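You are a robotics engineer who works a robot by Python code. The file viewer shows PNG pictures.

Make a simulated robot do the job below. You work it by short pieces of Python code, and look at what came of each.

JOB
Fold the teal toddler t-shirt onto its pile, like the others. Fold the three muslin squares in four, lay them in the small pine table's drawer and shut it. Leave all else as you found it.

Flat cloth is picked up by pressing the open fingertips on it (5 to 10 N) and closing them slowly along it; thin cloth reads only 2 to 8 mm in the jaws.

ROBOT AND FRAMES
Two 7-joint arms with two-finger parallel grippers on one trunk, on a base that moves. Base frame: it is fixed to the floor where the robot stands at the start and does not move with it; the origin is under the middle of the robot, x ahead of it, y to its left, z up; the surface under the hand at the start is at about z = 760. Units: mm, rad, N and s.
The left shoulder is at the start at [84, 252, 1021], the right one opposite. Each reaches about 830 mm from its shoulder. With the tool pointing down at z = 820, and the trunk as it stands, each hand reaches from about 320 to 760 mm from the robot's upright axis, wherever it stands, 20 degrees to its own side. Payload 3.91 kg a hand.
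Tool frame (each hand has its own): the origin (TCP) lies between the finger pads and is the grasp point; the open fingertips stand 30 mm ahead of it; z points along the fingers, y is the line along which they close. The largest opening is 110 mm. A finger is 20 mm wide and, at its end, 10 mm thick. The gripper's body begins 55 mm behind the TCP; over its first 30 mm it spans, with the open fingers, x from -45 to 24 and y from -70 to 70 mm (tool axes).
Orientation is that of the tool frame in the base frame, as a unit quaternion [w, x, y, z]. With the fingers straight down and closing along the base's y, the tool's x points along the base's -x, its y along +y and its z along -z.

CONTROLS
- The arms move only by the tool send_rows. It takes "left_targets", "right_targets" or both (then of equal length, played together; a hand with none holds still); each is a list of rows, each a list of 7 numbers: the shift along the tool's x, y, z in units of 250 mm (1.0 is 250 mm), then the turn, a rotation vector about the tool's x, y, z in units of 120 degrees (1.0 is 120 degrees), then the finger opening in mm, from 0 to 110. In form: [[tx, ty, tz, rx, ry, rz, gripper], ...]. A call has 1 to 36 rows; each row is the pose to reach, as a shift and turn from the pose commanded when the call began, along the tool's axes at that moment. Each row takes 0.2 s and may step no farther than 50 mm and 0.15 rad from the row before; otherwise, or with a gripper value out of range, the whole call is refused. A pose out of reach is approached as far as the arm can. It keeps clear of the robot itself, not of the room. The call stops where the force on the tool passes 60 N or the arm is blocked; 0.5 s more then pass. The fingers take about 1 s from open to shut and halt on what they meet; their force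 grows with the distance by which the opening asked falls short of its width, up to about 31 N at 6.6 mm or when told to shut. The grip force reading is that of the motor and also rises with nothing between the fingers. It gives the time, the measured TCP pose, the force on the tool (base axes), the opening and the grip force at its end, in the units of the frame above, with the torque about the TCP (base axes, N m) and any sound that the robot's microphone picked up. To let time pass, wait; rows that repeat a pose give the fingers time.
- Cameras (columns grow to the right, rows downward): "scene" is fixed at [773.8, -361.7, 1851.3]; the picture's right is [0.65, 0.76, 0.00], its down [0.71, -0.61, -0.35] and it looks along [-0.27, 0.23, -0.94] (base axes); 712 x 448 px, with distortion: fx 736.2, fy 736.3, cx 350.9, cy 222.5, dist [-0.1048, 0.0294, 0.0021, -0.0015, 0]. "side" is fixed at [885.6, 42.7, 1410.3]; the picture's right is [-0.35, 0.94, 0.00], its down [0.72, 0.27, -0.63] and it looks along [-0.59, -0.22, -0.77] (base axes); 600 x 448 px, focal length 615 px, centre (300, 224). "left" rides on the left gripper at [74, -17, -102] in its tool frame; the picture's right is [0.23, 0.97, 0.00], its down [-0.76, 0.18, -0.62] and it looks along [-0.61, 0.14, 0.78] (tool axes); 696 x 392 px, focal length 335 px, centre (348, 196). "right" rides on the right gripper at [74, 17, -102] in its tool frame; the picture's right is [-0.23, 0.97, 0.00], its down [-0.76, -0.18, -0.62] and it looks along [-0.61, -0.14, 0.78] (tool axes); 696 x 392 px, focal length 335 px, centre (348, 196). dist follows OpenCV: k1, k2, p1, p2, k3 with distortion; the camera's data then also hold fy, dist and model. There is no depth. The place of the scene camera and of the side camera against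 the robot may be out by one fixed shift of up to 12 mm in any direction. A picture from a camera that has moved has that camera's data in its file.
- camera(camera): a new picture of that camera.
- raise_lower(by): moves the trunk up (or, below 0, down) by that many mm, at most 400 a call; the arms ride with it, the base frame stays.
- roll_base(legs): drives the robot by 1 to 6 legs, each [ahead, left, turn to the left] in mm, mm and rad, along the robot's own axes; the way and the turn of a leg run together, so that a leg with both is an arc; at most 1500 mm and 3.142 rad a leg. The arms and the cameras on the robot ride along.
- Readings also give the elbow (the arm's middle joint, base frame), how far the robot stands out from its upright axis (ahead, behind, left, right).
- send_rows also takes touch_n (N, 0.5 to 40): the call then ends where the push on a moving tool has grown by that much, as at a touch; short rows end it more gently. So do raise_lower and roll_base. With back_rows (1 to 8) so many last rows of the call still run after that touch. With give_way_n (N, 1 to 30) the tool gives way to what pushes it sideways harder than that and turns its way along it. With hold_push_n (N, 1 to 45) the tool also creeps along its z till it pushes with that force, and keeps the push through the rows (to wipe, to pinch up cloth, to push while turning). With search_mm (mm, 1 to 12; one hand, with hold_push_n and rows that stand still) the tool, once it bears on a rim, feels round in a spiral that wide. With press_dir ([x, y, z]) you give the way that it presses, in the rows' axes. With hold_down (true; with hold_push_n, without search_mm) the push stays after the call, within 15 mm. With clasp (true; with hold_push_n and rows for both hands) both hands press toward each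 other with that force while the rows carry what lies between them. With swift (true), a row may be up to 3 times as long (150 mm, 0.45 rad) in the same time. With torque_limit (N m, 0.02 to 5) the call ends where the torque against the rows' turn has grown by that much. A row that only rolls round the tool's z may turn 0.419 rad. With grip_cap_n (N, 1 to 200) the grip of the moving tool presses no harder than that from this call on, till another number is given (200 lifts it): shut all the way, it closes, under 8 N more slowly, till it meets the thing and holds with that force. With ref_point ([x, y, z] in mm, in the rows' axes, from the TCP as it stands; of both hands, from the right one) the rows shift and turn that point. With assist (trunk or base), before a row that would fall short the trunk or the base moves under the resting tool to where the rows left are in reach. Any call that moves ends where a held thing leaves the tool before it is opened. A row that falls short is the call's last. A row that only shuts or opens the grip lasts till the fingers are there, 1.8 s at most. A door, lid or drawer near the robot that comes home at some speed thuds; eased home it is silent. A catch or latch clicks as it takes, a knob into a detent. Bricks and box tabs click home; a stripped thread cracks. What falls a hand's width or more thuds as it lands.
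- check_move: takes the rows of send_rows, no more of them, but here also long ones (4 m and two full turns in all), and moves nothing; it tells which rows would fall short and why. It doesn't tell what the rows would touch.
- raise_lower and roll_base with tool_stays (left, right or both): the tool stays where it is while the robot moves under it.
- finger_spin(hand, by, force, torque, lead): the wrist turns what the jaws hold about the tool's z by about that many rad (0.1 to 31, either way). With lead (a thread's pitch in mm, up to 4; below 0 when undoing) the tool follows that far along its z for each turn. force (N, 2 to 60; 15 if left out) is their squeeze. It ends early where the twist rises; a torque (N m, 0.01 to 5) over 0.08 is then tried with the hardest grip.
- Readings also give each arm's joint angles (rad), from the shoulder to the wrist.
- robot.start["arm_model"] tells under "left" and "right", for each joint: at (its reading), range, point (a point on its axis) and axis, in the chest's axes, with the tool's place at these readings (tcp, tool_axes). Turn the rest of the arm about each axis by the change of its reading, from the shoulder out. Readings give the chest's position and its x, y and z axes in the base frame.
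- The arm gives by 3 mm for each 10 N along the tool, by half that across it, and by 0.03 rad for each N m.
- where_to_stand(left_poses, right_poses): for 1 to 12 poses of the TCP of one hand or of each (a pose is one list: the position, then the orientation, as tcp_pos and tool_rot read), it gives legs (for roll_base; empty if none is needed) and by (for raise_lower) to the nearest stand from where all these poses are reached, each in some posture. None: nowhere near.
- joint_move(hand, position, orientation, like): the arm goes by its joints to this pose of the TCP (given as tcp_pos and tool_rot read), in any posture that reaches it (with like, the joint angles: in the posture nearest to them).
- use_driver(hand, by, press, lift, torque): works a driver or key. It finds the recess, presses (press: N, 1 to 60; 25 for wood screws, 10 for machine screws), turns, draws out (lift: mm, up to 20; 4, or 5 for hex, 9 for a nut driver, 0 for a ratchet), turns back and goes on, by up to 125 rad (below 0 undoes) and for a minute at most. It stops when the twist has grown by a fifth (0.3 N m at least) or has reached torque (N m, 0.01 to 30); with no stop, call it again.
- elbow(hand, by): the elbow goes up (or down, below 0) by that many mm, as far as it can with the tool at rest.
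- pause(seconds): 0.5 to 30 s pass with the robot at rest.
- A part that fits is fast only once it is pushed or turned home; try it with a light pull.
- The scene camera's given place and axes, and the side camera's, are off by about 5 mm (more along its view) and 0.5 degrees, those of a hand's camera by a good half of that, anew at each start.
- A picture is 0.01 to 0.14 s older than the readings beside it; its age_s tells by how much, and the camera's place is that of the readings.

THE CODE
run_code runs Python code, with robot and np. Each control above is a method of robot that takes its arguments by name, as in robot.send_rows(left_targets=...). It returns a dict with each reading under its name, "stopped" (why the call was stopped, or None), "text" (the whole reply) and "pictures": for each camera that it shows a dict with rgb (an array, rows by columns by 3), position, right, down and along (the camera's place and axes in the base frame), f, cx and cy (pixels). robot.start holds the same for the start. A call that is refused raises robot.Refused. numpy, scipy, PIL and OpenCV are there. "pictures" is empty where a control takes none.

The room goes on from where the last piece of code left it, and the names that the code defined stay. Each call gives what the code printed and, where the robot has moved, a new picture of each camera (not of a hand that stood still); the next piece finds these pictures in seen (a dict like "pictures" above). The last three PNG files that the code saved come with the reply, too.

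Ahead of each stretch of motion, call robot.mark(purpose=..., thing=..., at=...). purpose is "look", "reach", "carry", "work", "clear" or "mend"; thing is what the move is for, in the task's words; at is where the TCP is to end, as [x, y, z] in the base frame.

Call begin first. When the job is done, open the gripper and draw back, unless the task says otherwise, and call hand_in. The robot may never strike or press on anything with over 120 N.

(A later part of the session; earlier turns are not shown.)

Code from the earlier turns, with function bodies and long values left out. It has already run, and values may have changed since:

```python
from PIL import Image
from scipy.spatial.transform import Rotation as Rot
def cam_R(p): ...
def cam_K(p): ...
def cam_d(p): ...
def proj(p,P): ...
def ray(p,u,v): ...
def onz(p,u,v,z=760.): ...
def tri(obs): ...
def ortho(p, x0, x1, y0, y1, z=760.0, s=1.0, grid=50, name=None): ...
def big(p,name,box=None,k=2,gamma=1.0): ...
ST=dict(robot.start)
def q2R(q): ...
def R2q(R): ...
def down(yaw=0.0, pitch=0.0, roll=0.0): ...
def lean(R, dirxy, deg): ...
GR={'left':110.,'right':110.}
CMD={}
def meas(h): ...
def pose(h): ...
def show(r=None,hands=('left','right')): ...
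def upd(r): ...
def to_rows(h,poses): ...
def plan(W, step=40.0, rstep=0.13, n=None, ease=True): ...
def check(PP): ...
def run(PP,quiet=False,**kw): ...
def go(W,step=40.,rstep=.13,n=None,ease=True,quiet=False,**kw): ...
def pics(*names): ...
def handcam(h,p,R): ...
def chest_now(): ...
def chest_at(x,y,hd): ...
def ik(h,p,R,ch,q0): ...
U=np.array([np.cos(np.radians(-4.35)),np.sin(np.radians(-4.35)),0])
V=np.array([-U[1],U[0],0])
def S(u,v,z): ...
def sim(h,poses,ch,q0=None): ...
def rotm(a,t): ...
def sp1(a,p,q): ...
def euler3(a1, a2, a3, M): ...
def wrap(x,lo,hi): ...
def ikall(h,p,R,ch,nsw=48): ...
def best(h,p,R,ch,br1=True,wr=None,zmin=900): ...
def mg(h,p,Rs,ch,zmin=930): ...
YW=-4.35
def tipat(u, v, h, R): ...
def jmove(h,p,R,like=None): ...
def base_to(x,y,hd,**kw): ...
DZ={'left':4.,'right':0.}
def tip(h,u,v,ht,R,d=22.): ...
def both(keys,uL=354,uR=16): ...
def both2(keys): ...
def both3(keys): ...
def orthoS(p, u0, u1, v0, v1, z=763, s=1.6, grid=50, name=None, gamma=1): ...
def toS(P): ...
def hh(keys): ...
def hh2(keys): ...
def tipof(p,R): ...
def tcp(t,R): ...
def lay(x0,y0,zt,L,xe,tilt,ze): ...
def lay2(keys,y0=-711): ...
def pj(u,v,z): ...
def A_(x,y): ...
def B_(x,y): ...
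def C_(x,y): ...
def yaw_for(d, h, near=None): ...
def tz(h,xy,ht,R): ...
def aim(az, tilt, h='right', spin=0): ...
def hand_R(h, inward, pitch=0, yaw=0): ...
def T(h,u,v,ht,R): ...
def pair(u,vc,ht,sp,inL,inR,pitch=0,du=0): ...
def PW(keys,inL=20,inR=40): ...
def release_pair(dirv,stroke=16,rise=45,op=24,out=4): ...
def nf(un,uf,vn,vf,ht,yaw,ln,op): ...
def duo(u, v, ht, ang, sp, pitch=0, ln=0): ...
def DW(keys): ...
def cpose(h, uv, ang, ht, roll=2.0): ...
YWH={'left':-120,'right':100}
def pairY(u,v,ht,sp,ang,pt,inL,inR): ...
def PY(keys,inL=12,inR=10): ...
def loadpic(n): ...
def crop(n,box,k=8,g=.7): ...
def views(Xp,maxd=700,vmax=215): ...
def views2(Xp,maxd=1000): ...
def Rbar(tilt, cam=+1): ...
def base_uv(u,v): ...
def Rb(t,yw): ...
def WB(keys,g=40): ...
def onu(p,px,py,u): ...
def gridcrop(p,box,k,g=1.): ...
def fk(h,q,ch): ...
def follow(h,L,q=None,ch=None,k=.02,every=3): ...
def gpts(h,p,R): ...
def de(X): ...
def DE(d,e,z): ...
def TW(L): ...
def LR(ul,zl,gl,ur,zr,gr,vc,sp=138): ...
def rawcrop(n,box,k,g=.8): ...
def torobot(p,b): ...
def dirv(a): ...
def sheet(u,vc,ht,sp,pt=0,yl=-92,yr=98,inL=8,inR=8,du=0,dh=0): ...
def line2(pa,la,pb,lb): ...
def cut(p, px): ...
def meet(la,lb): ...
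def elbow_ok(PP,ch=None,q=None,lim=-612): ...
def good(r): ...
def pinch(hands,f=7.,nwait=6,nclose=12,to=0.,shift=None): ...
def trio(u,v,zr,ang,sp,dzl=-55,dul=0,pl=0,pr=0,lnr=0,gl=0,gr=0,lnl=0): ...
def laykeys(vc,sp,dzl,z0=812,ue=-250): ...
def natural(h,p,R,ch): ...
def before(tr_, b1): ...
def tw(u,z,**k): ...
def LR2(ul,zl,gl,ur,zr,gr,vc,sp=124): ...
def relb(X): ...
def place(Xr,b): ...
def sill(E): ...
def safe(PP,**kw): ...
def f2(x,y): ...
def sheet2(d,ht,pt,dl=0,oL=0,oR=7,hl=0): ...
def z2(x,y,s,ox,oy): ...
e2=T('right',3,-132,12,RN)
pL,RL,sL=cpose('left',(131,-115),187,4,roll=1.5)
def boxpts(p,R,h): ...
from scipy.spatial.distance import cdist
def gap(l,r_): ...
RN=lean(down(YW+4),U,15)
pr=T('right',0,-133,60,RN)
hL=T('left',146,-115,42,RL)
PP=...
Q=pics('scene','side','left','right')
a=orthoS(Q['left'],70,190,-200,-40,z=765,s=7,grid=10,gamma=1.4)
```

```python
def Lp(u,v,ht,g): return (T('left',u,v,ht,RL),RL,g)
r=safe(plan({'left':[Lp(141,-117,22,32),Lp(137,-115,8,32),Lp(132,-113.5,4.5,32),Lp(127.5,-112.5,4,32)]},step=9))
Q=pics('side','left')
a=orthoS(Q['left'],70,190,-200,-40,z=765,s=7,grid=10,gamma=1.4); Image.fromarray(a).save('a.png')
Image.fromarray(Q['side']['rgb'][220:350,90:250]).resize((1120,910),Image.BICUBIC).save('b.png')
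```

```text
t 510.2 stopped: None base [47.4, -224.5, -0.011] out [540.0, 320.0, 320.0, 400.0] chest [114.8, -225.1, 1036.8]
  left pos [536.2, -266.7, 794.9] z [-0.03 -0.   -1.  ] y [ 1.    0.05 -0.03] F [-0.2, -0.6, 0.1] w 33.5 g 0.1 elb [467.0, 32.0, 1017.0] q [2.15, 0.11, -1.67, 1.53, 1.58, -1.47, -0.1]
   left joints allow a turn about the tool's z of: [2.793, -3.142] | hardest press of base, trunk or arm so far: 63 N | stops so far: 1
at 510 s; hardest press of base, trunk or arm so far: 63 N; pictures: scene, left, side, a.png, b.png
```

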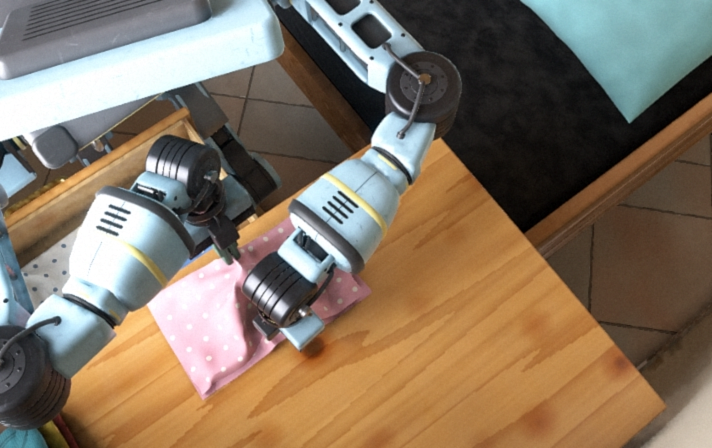

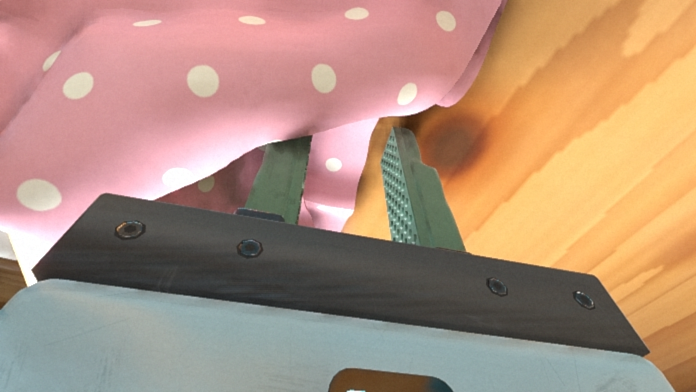

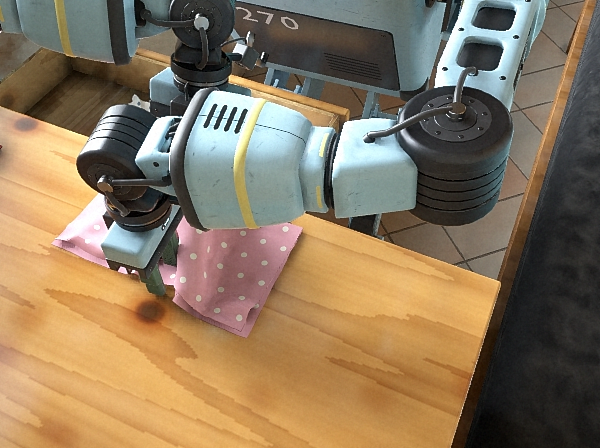

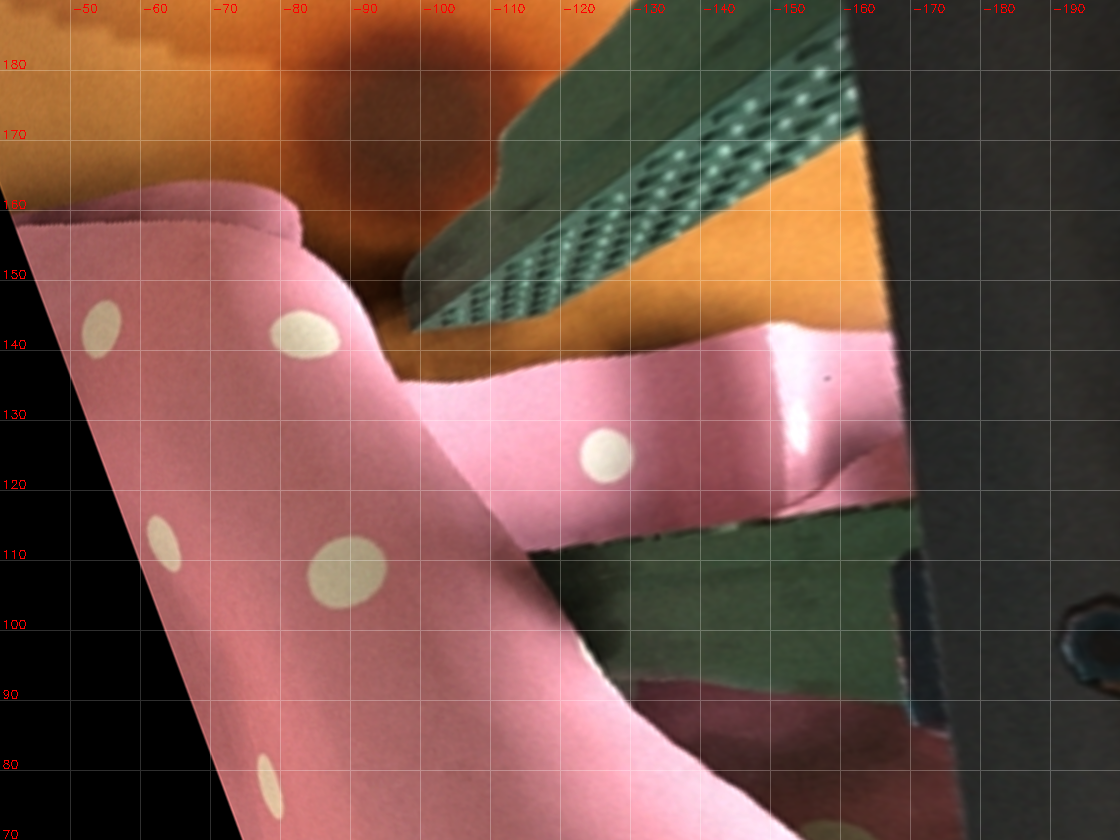

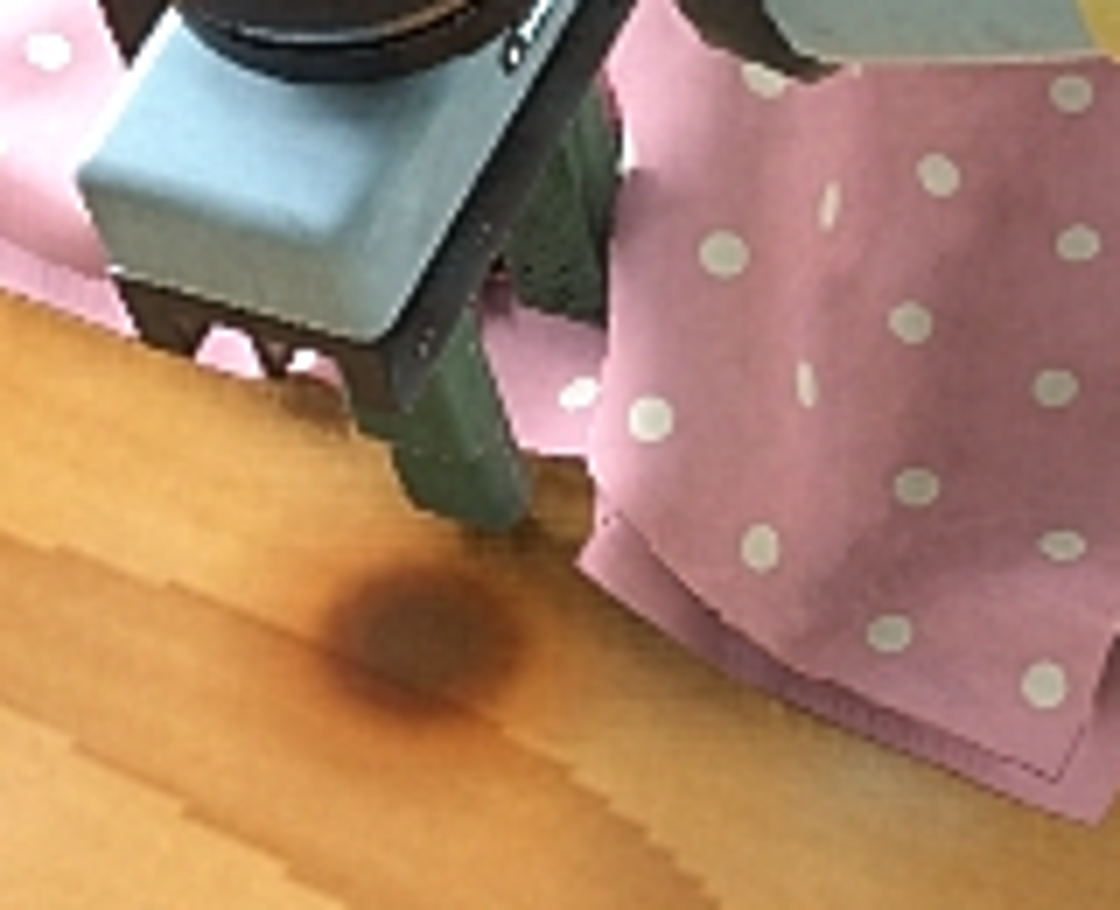

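```python
g0=GR['left']; dx=-2.5/250
rows=[[dx,0,0,0,0,0,g0]]*5
for g in list(np.linspace(g0,7,11)[1:])+[0.]:
    rows.append([dx,float(sL*8*(g0-g)/g0/250),0,0,0,0,float(g)])
rows.append(rows[-1])
r=upd(robot.send_rows(left_targets=rows,hold_push_n=7)); GR['left']=0.; CMD.pop('left',None); show(r,('left',))
Q=pics('side','left')
Image.fromarray(Q['left']['rgb'][40:260,200:500]).resize((1200,880),Image.BICUBIC).save('a.png')
Image.fromarray(Q['side']['rgb'][220:350,90:250]).resize((1120,910),Image.BICUBIC).save('b.png')
```

```text
t 513.9 stopped: None base [47.4, -224.5, -0.011] out [540.0, 320.0, 320.0, 400.0] chest [114.6, -225.0, 1036.8]
  left pos [528.4, -269.7, 792.6] z [-0.02 -0.01 -1.  ] y [ 1.    0.05 -0.02] F [1.3, -0.8, 6.9] w 2.2 g 30.9 elb [466.8, 32.1, 1014.0] q [2.14, 0.11, -1.67, 1.55, 1.57, -1.46, -0.08]
   left joints allow a turn about the tool's z of: [2.793, -2.967] | hardest press of base, trunk or arm so far: 63 N | stops so far: 1
at 514 s; hardest press of base, trunk or arm so far: 63 N; pictures: scene, left, side, a.png, b.png
```

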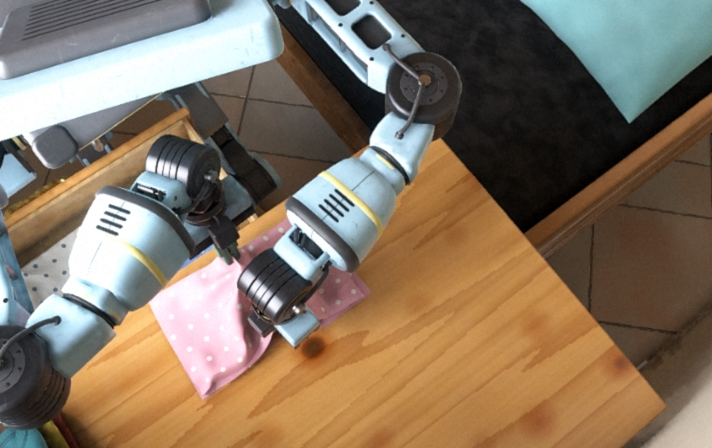

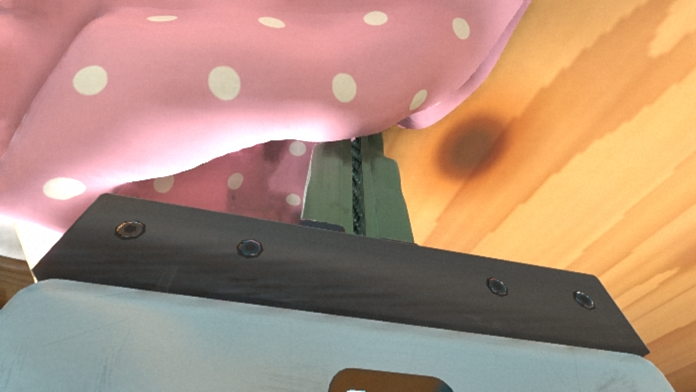

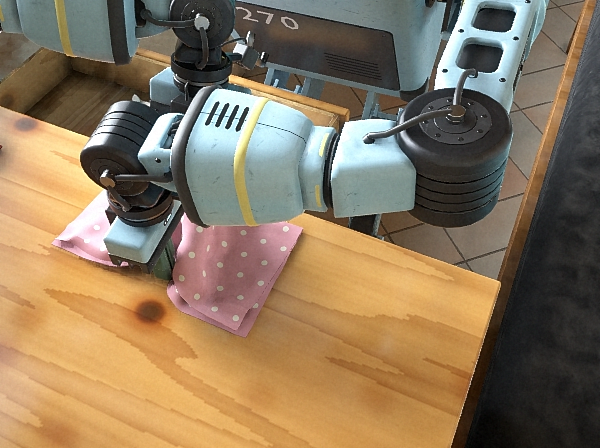

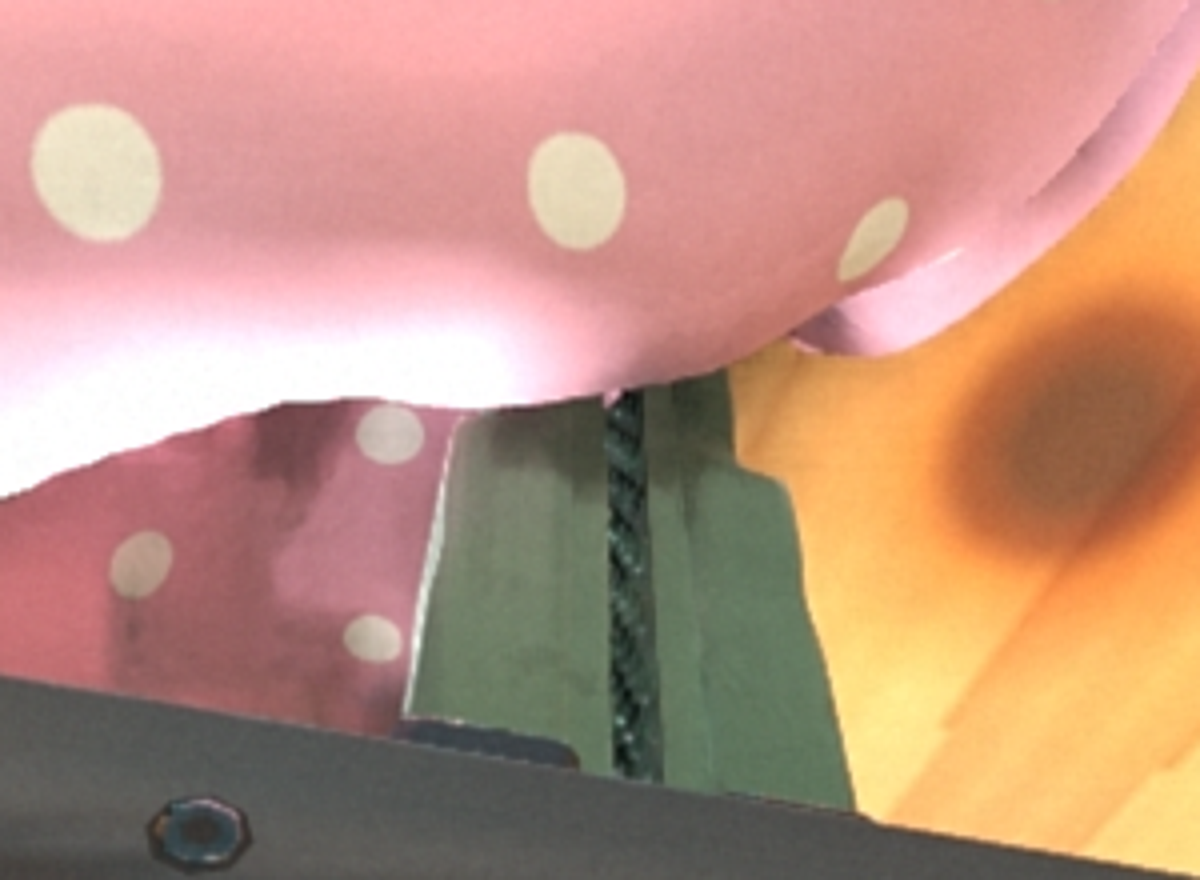

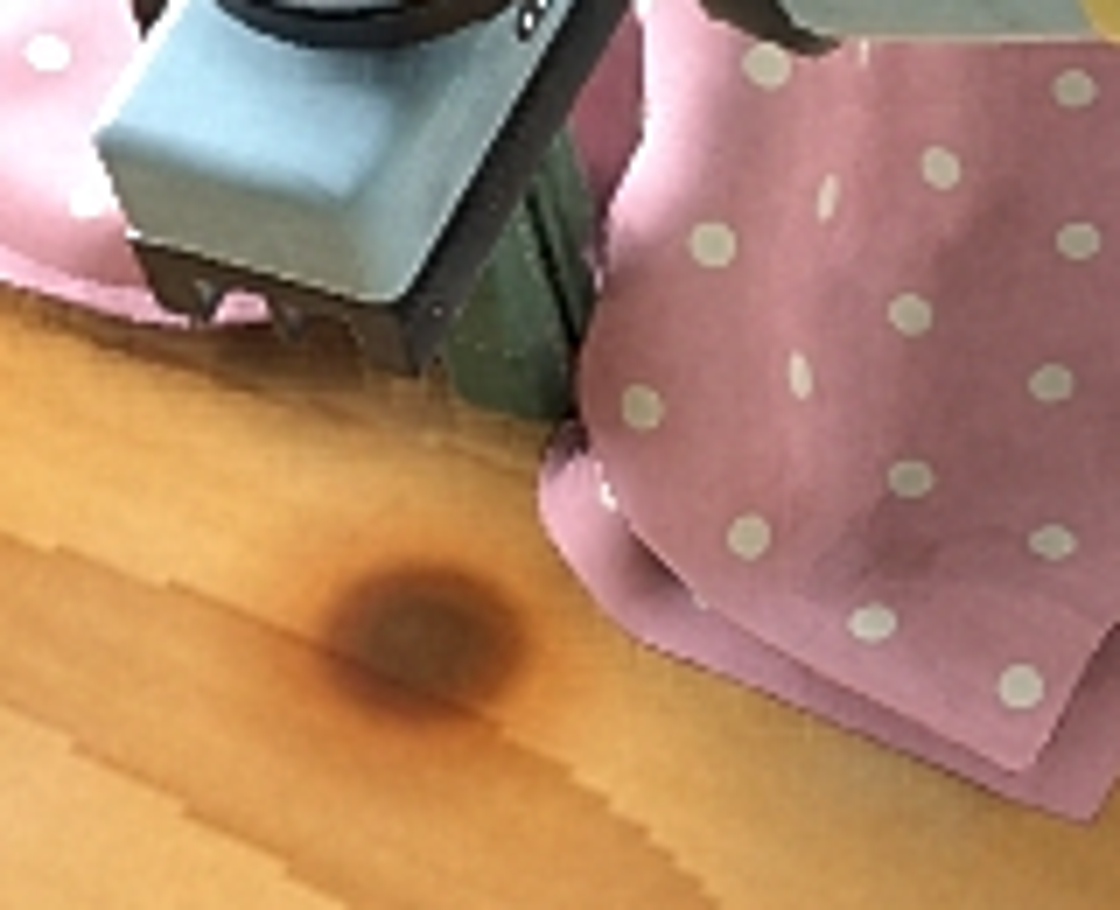

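```python
def quad(u,v,z,ang,sp,dzl=0,lnl=12,lnr=8,gl=0,gr=0,dul=0,pl=0,pr=0):
    Y=Rot.from_euler('z',ang,degrees=True); d=Y.apply(U); n=Y.apply(-V); c=S(u,v,z)
    RF=lean(Y*lean(down(YW-90),-U,lnl),n,pl); RN=lean(Y*lean(down(YW),U,lnr),n,pr)
    return (tcp(c+d*sp/2+n*dul+[0,0,DZ['left']+dzl],RF),RF,gl),(tcp(c-d*sp/2,RN),RN,gr)
tl=toS(tipof(*meas('left'))); tr=toS(tipof(*meas('right'))); print(tl,tr)
K=[quad(63,-123,822,7,128,dzl=-38,lnl=3,lnr=14),quad(71,-123,835,7,142,dzl=-8,lnl=8,lnr=12),quad(78,-122,885,7,148,dzl=0,lnl=12,lnr=10)]
PP=plan(TW(K),step=14); print(len(PP['left']),min(gap(a,b) for a,b in zip(PP['left'],PP['right'])))
robot.mark(purpose='work',thing='pink muslin square',at=[float(x) for x in K[-1][0][0]])
r=safe(PP)
Q=pics('side','left','right','scene')
Image.fromarray(Q['side']['rgb'][150:370,30:330]).resize((1200,880),Image.BICUBIC).save('b.png')
Image.fromarray(Q['scene']['rgb'][220:420,140:400]).resize((1170,900),Image.BICUBIC).save('a.png')
```

```text
[ 119.87840323 -116.67246217  762.60942956] [ 1.74222096e-01 -1.32672944e+02  8.17892552e+02]
11 34.19212599127932
t 516.6 stopped: None base [47.4, -224.5, -0.011] out [610.0, 320.0, 310.0, 410.0] chest [115.2, -225.2, 1034.8]
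  left pos [565.8, -268.5, 915.2] z [-0.21 -0.   -0.98] y [ 0.98  0.04 -0.21] F [-1.1, -0.6, -0.3] w 2.2 g 31.5 elb [463.9, 4.1, 1063.9] q [2.29, 0.03, -1.5, 1.2, 1.85, -1.75, -0.31]
  right pos [406.8, -274.9, 912.1] z [ 0.18 -0.   -0.98] y [-0.04  1.   -0.01] F [1.4, -0.4, 0.5] w 2.1 g 31.8 elb [441.1, -576.0, 1094.9] q [2.39, 0.38, -1.49, 2.27, 1.66, -1.61, 1.84]
   left joints allow a turn about the tool's z of: [2.618, -3.665] | right joints allow a turn about the tool's z of: [1.222, -4.712] | hardest press of base, trunk or arm so far: 63 N | stops so far: 1
at 517 s; hardest press of base, trunk or arm so far: 63 N; pictures: scene, right, left, side, b.png, a.png
```

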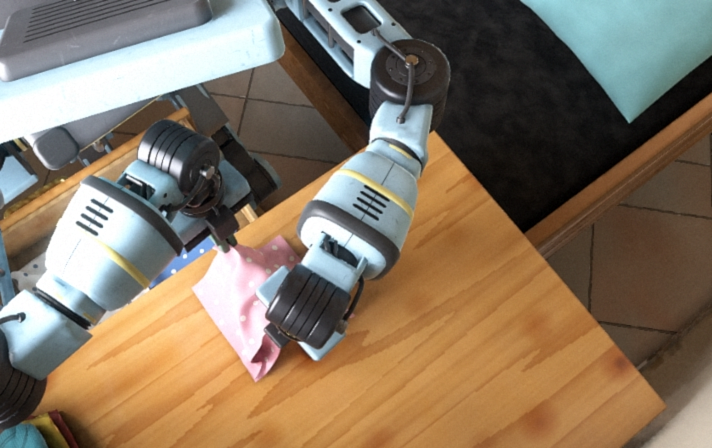

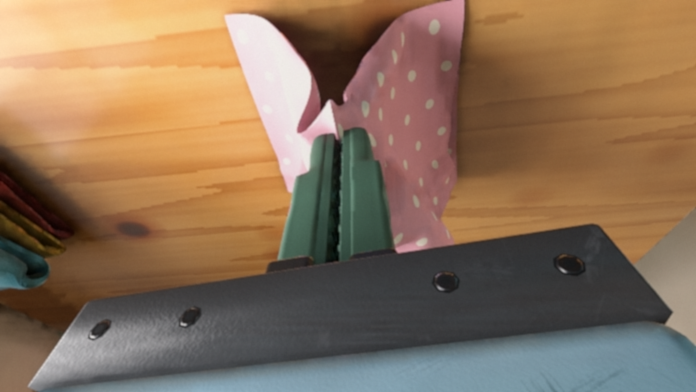

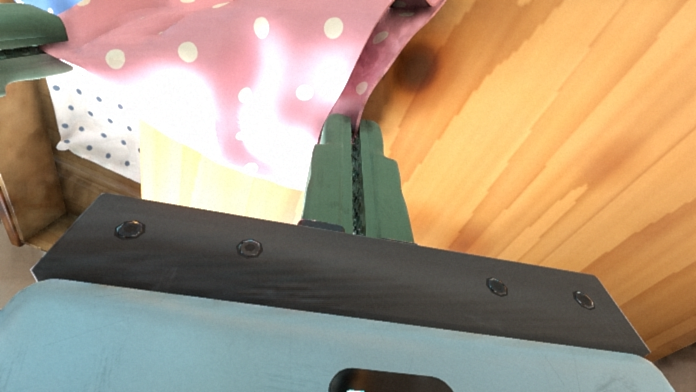

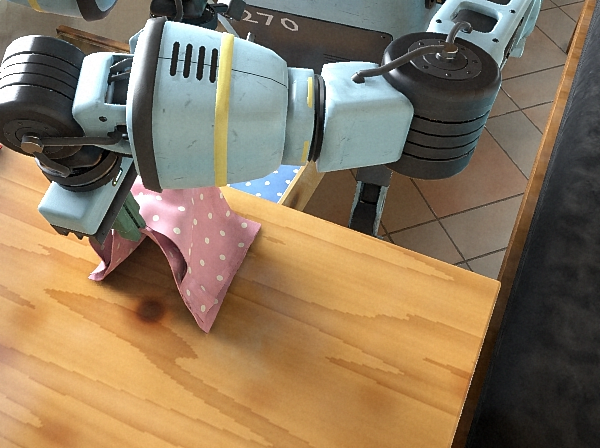

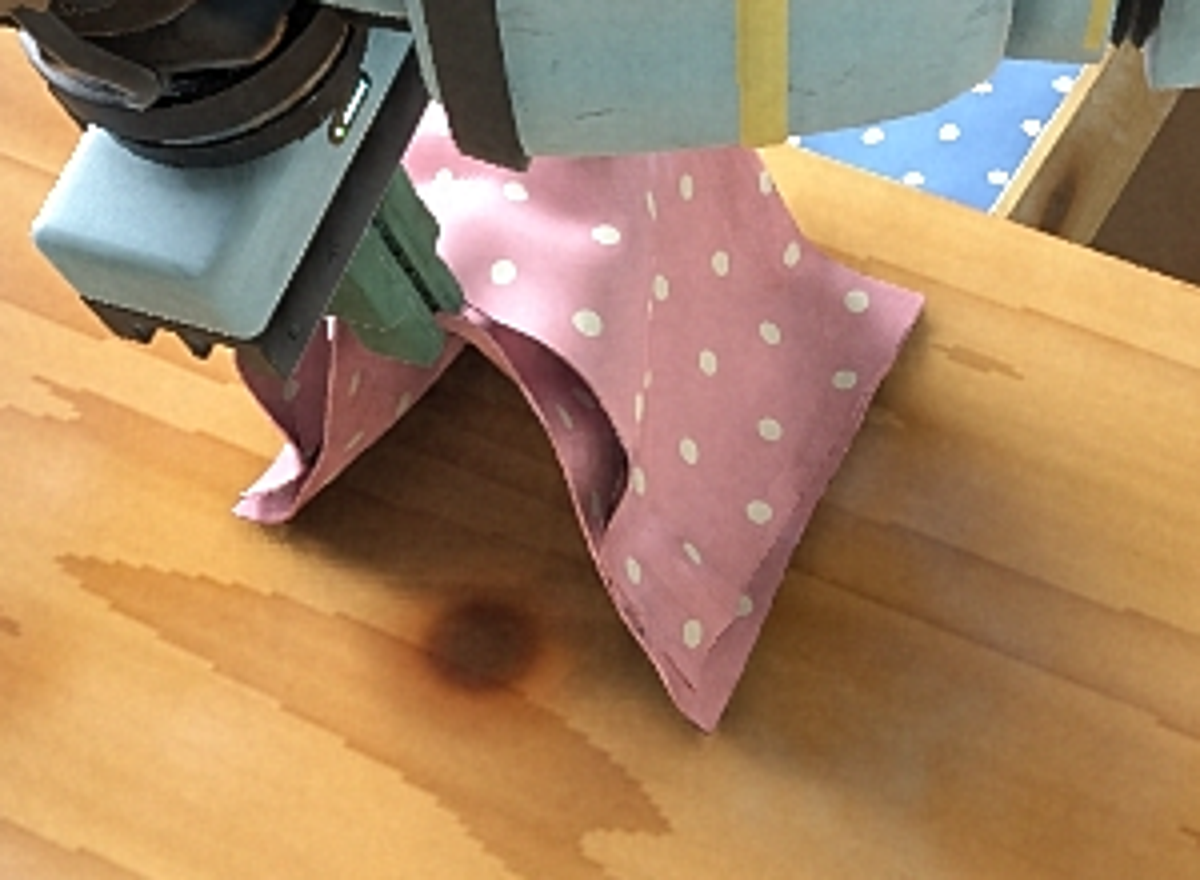

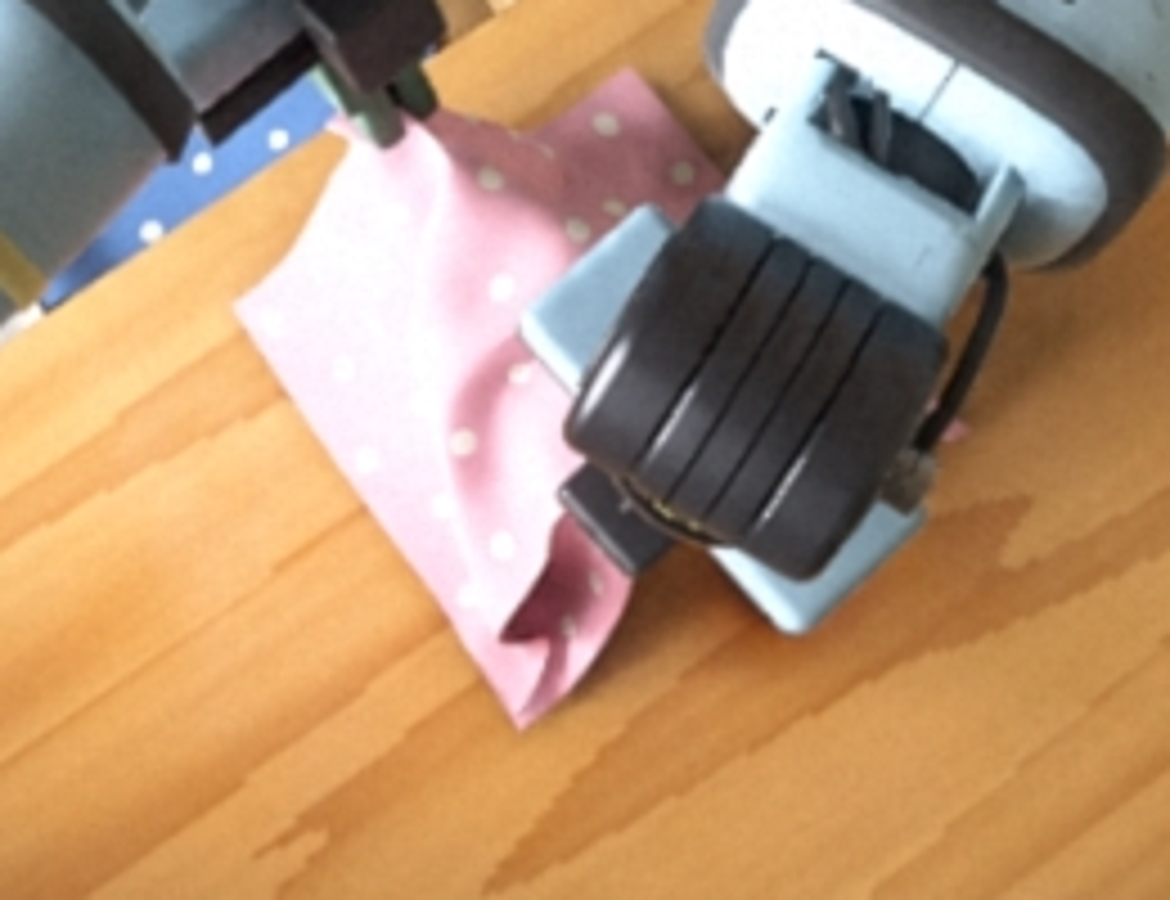

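```python
K=[quad(90,-120,930,9,147,lnr=8),quad(104,-118,968,24,147,lnr=7)]
PP=plan(TW(K),step=18,rstep=.1); print(len(PP['left']),min(gap(a,b) for a,b in zip(PP['left'],PP['right'])))
robot.mark(purpose='work',thing='pink muslin square',at=[float(x) for x in K[-1][0][0]])
r=safe(PP)
Q=pics('side','left','right','scene')
Image.fromarray(Q['side']['rgb'][130:350,30:330]).resize((1200,880),Image.BICUBIC).save('b.png')
Image.fromarray(Q['scene']['rgb'][220:420,140:400]).resize((1170,900),Image.BICUBIC).save('a.png')
```

```text
7 62.14765599423077
t 518.5 stopped: None base [47.4, -224.5, -0.011] out [630.0, 320.0, 310.0, 440.0] chest [114.5, -225.2, 1036.9]
  left pos [586.9, -243.6, 998.2] z [-0.2  -0.07 -0.98] y [ 0.92  0.34 -0.21] F [-0.8, -0.8, -0.3] w 2.2 g 31.2 elb [457.1, 17.1, 1106.9] q [2.4, 0.07, -1.43, 1.1, 1.93, -1.84, -0.09]
  right pos [439.7, -295.7, 996.0] z [ 0.12  0.04 -0.99] y [-0.33  0.94 -0.  ] F [1.1, -0.2, 0.3] w 2.1 g 30.6 elb [425.9, -603.1, 1114.9] q [2.44, 0.47, -1.32, 2.1, 1.85, -1.74, 1.33]
   left joints allow a turn about the tool's z of: [2.793, -3.491] | right joints allow a turn about the tool's z of: [1.745, -4.363] | hardest press of base, trunk or arm so far: 63 N | stops so far: 1
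at 520 s; hardest press of base, trunk or arm so far: 63 N; pictures: scene, right, left, side, b.png, a.png
```

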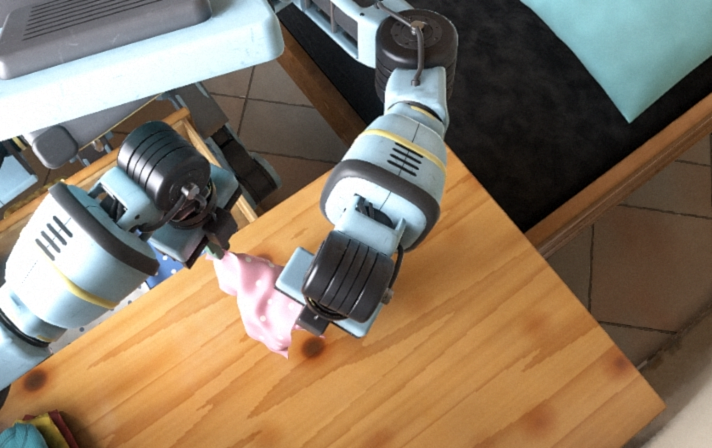

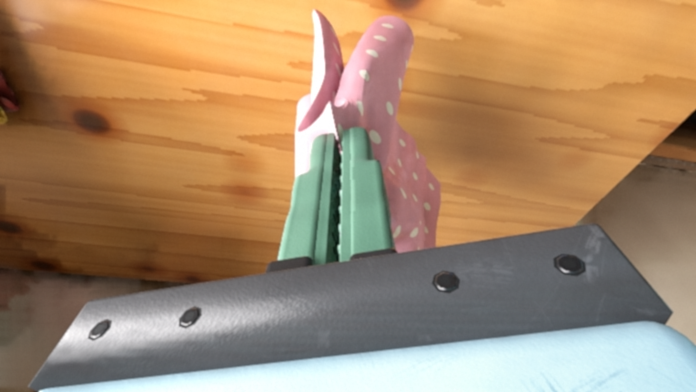

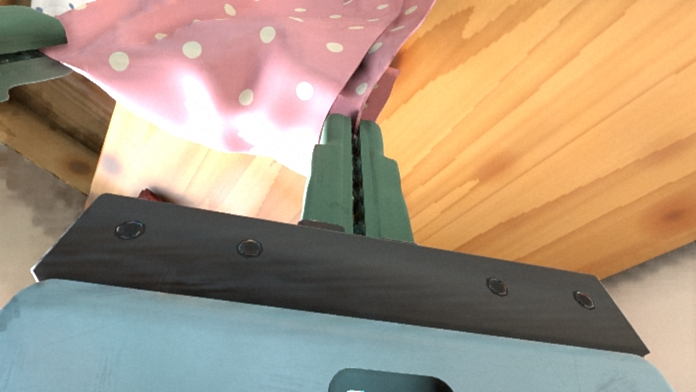

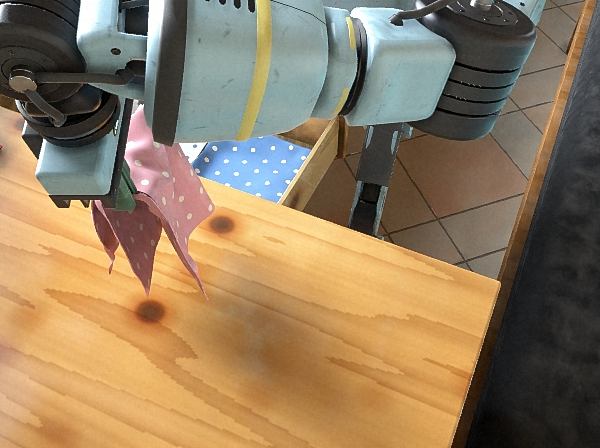

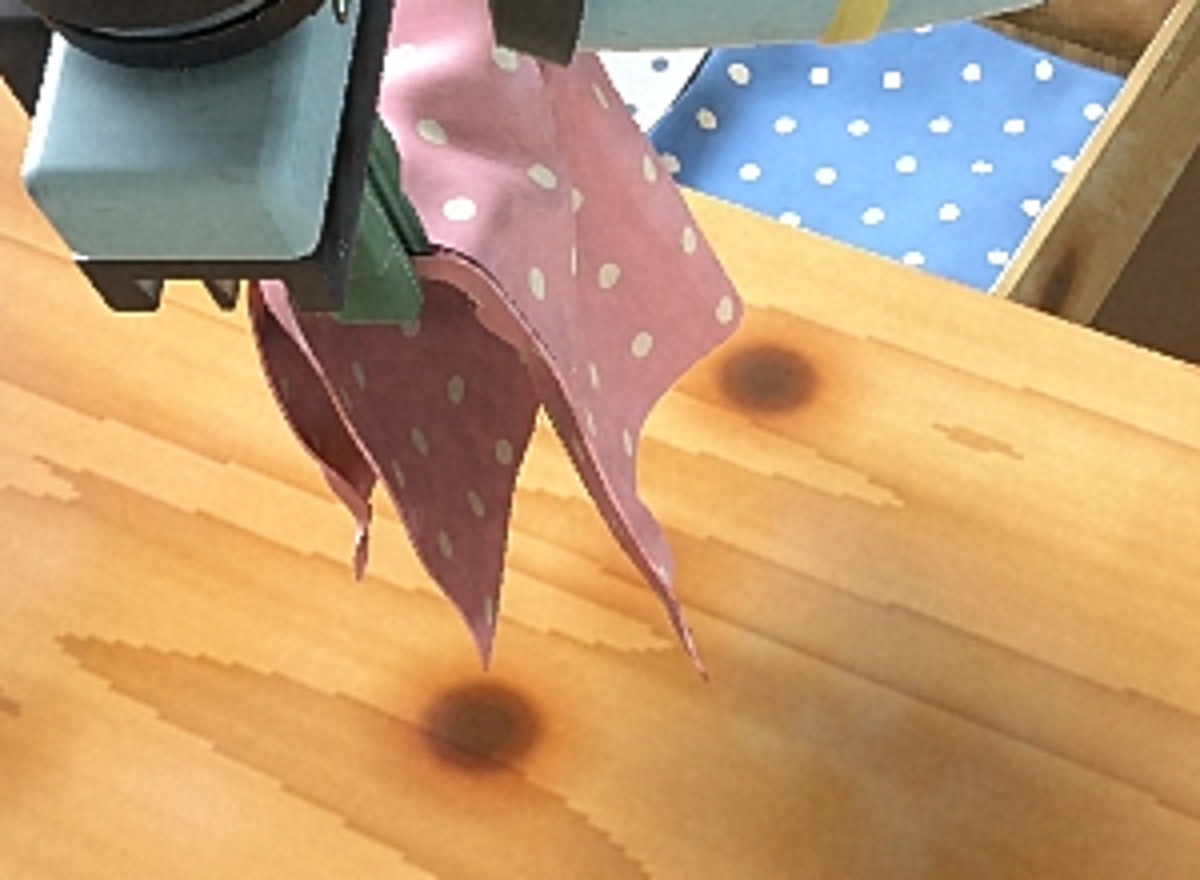

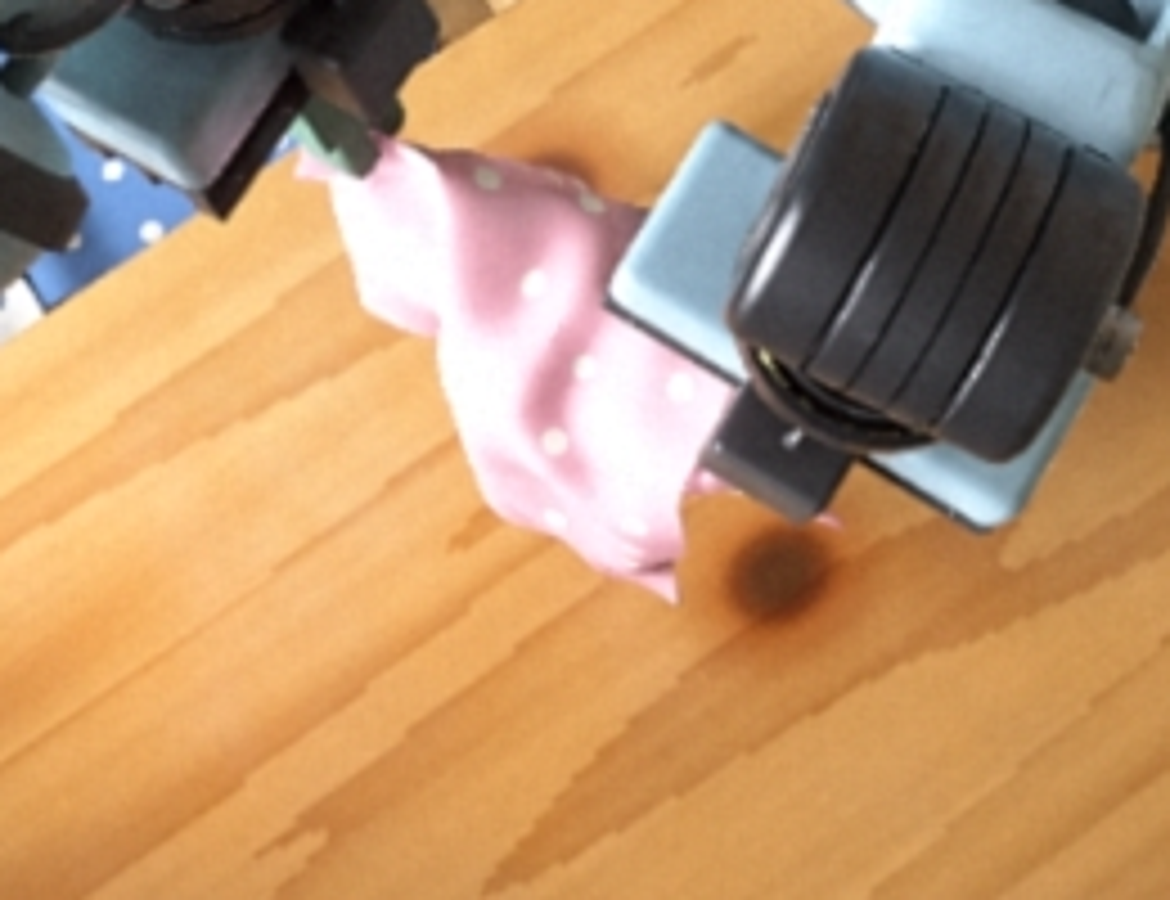

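```python
tl=toS(tipof(*meas('left'))); tr=toS(tipof(*meas('right'))); print(tl,tr)
d=(tl-tr)[:2]; d/=np.linalg.norm(d); n=np.array([d[1],-d[0]])
def rel(X): X=toS(X); return np.round([(X-tr)[:2]@d,(X-tr)[:2]@n,X[2]-tr[2]])
sd=lambda x,y:(Q['side'],*z2(x,y,4,30,130)); sc=lambda x,y:(Q['scene'],*z2(x,y,4.5,140,220))
for nm,o in [('L open',[sd(705,682),sc(838,522)]),('R top open',[sd(360,578),sc(675,600)]),('R low open',[sd(485,668),(Q['left'],397,69)]),('R low open b',[sd(485,668),sc(715,478)]),('L fold',[sd(743,320),(Q['right'],405,20)]),('R fold',[sc(300,175),(Q['right'],315,10)])]:
    X,e=tri(o); print(nm,'along, far side, z:',rel(X),e)
```

```text
[171.21170221 -88.43869601 968.85671337] [  37.4599192  -147.65128472  966.22089844]
L open along, far side, z: [ 128.  -26. -221.] [array([-15.5,  10.9]), array([ -1.4, -15.3])]
R top open along, far side, z: [ 118.   50. -157.] [array([-0.3,  0.3]), array([-0.1, -0.3])]
R low open along, far side, z: [ 157.    3. -143.] [array([0.3, 0.1]), array([-0.1,  0.5])]
R low open b along, far side, z: [ 110.   13. -201.] [array([ 7.6, -6.8]), array([2. , 8.1])]
L fold along, far side, z: [  11.  -49. -163.] [array([-1.8,  0.4]), array([ 2.8, -1.4])]
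R fold along, far side, z: [-36.   8. -75.] [array([-0.4,  0.3]), array([1.4, 0.3])]
at 520 s; hardest press of base, trunk or arm so far: 63 N; pictures: none, as the robot has not moved
```

```python
vc=-168
def q9(u,z,p=0,ln=8,**k): return quad(u,vc,z,90,147,lnl=ln,lnr=5,pl=p,pr=p,**k)
keys=[q9(120,962,22),q9(108,930,22),q9(62,905,20),q9(10,855,17),q9(-45,800,14),q9(-95,775,12),q9(-150,738,8),q9(-205,697,3),q9(-250,668,0)]
for bu,bv in[(-585,-150),(-595,-150)]:
    ch=chest_at(*base_uv(bu,bv),YW); print(bu,bv)
    for k in keys: print('   L',natural('left',k[0][0],k[0][1],ch),' R',natural('right',k[1][0],k[1][1],ch),round(gap(*k)))
```

```text
-585 -150
   L (0.54, 0.21, [-182, 144, 1110])  R (0.54, 0.29, [-183, -468, 1107]) 53
   L (0.59, 0.26, [-181, 161, 1094])  R (0.6, 0.34, [-182, -484, 1088]) 53
   L (0.6, 0.35, [-186, 190, 1088])  R (0.58, 0.43, [-189, -512, 1076]) 53
   L (0.65, 0.42, [-190, 213, 1069])  R (0.57, 0.5, [-194, -535, 1047]) 53
   L (0.63, 0.48, [-194, 229, 1017])  R (0.57, 0.56, [-202, -551, 1011]) 53
   L (0.53, 0.51, [-198, 239, 1009])  R (0.48, 0.59, [-208, -562, 995]) 53
   L (0.4, 0.52, [-207, 244, 961])  R (0.36, 0.61, [-216, -567, 968]) 53
   L (0.33, 0.52, [-211, 244, 943])  R (0.28, 0.62, [-225, -569, 935]) 53
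   L (0.26, 0.52, [-229, 244, 896])  R (0.22, 0.61, [-235, -568, 908]) 53
-595 -150
   L (0.55, 0.18, [-190, 135, 1108])  R (0.55, 0.27, [-191, -459, 1106]) 53
   L (0.59, 0.24, [-189, 153, 1093])  R (0.61, 0.32, [-190, -476, 1087]) 53
   L (0.61, 0.33, [-194, 184, 1086])  R (0.59, 0.41, [-197, -506, 1075]) 53
   L (0.66, 0.41, [-199, 209, 1068])  R (0.58, 0.49, [-203, -531, 1046]) 53
   L (0.63, 0.47, [-202, 226, 1016])  R (0.58, 0.55, [-210, -548, 1011]) 53
   L (0.56, 0.5, [-207, 237, 1008])  R (0.52, 0.59, [-217, -560, 995]) 53
   L (0.44, 0.52, [-216, 243, 961])  R (0.39, 0.61, [-225, -566, 968]) 53
   L (0.36, 0.52, [-222, 244, 942])  R (0.31, 0.61, [-235, -568, 936]) 53
   L (0.29, 0.53, [-239, 245, 896])  R (0.25, 0.62, [-245, -568, 910]) 53
at 520 s; hardest press of base, trunk or arm so far: 63 N; pictures: none, as the robot has not moved
```

```python
K=[quad(112,-140,968,56,147,lnl=10,lnr=6,pl=9,pr=9),q9(120,962,22)]
PP=plan(TW(K),step=22,rstep=.125); print(len(PP['left']),min(gap(a,b) for a,b in zip(PP['left'],PP['right'])))
robot.mark(purpose='carry',thing='pink muslin square',at=[float(x) for x in K[-1][1][0]])
r=safe(PP)
if good(r) and r['left_width']>1 and r['right_width']>1:
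    r=base_to(*base_uv(-590,-150),YW,tool_stays='both')
    print(r['text'][:300])
    print(toS(tipof(*meas('left'))),toS(tipof(*meas('right'))),toS(np.array(ST['right_elbow'])))
Q=pics('side','left','right','scene')
Image.fromarray(Q['side']['rgb'][130:350,0:300]).resize((1200,880),Image.BICUBIC).save('b.png')
Image.fromarray(Q['scene']['rgb'][220:420,140:400]).resize((1170,900),Image.BICUBIC).save('a.png')
```

```text
12 53.05751922883868
t 524.0 stopped: None base [47.4, -224.5, -0.011] out [490.0, 320.0, 370.0, 540.0] chest [115.4, -225.1, 1034.9]
  left pos [519.5, -243.3, 989.6] z [ 0.36 -0.16 -0.92] y [ 0.13  0.98 -0.13] F [-0.1, -1.2, -0.2] w 2.1 g 30.4 elb [434.0, 95.0, 1152.0] q [2.58, 0.3, -1.56, 1.9, 1.6, -1.42, 1.52]
  right pos [506.9, -395.2, 987.0] z [ 0.38  0.05 -0.92] y [-0.92  0.07 -0.38] F [0.4, 0.4, 0.5] w 2.2 g 31.1 elb [373.0, -698.1, 1086.9] q [2.4, 0.8, -1.34, 2.21, 1.56, -1.67, -0.11]
   left joints allow a turn about the tool's z of: [4.538, -1.571] | right joints allow a turn about the tool's z of: [3.142, -2.793] | hardest press of base, trunk or arm so far: 63 N | stops so far: 1
t 529.5 stopped: None base [-179.5, -249.3, -0.071] out [730.0, 320.0, 350.0, 380.0] chest [-115.5, -255.2, 1036.7]
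  left pos [518.4, -244.1, 989.9] z [ 0.36 -0.16 -0.92] y [ 0.13  0.98 -0.13] F [-0.4, -0.8, -0.1] w 2.1 g 31.3 elb [243.1, 7.9, 1109.0] q [2.43, 0.2, -1.58, 1.03, 1.58, -1.38, 0.81]
  right pos [506.6, -396.2, 987.5] z [ 0.38  0.05 -0.93] y [-0.93  0.07 -0.37] F [0.4, -0.1, 0.3] w 2.2 g 31.0 elb [201.1, -590.9, 1085.0] q [2.34, 0.27, -1.42, 1.09, 1.4, -1.5, -0.76]
   hardest press of base, trunk or arm so far: 63 N | stops so far: 1
time_s: 529.5
left_tcp_pos: [518.4, -244.1, 989.9]
left_tool_rot: [0.187, 0.052, 0.978, -0.074]
left_contact_force: [-0.4, -0.8, -0.1]
left_torque: [0.08, -0.04, -0.01]
left_width: 2.1
left_grip_force: 31.3
left_joint angles: [2.426, 0.201, -1.581, 1.026, 1.578, -1.375, 0.81]
left_elbow: [243.1, 7.9
[119.75146851 -95.72028978 962.32759093] [ 119.56922983 -241.7456043   959.74995576] [-181.41910994 -461.48984447 1085.        ]
at 531 s; hardest press of base, trunk or arm so far: 63 N; pictures: scene, right, left, side, b.png, a.png
```

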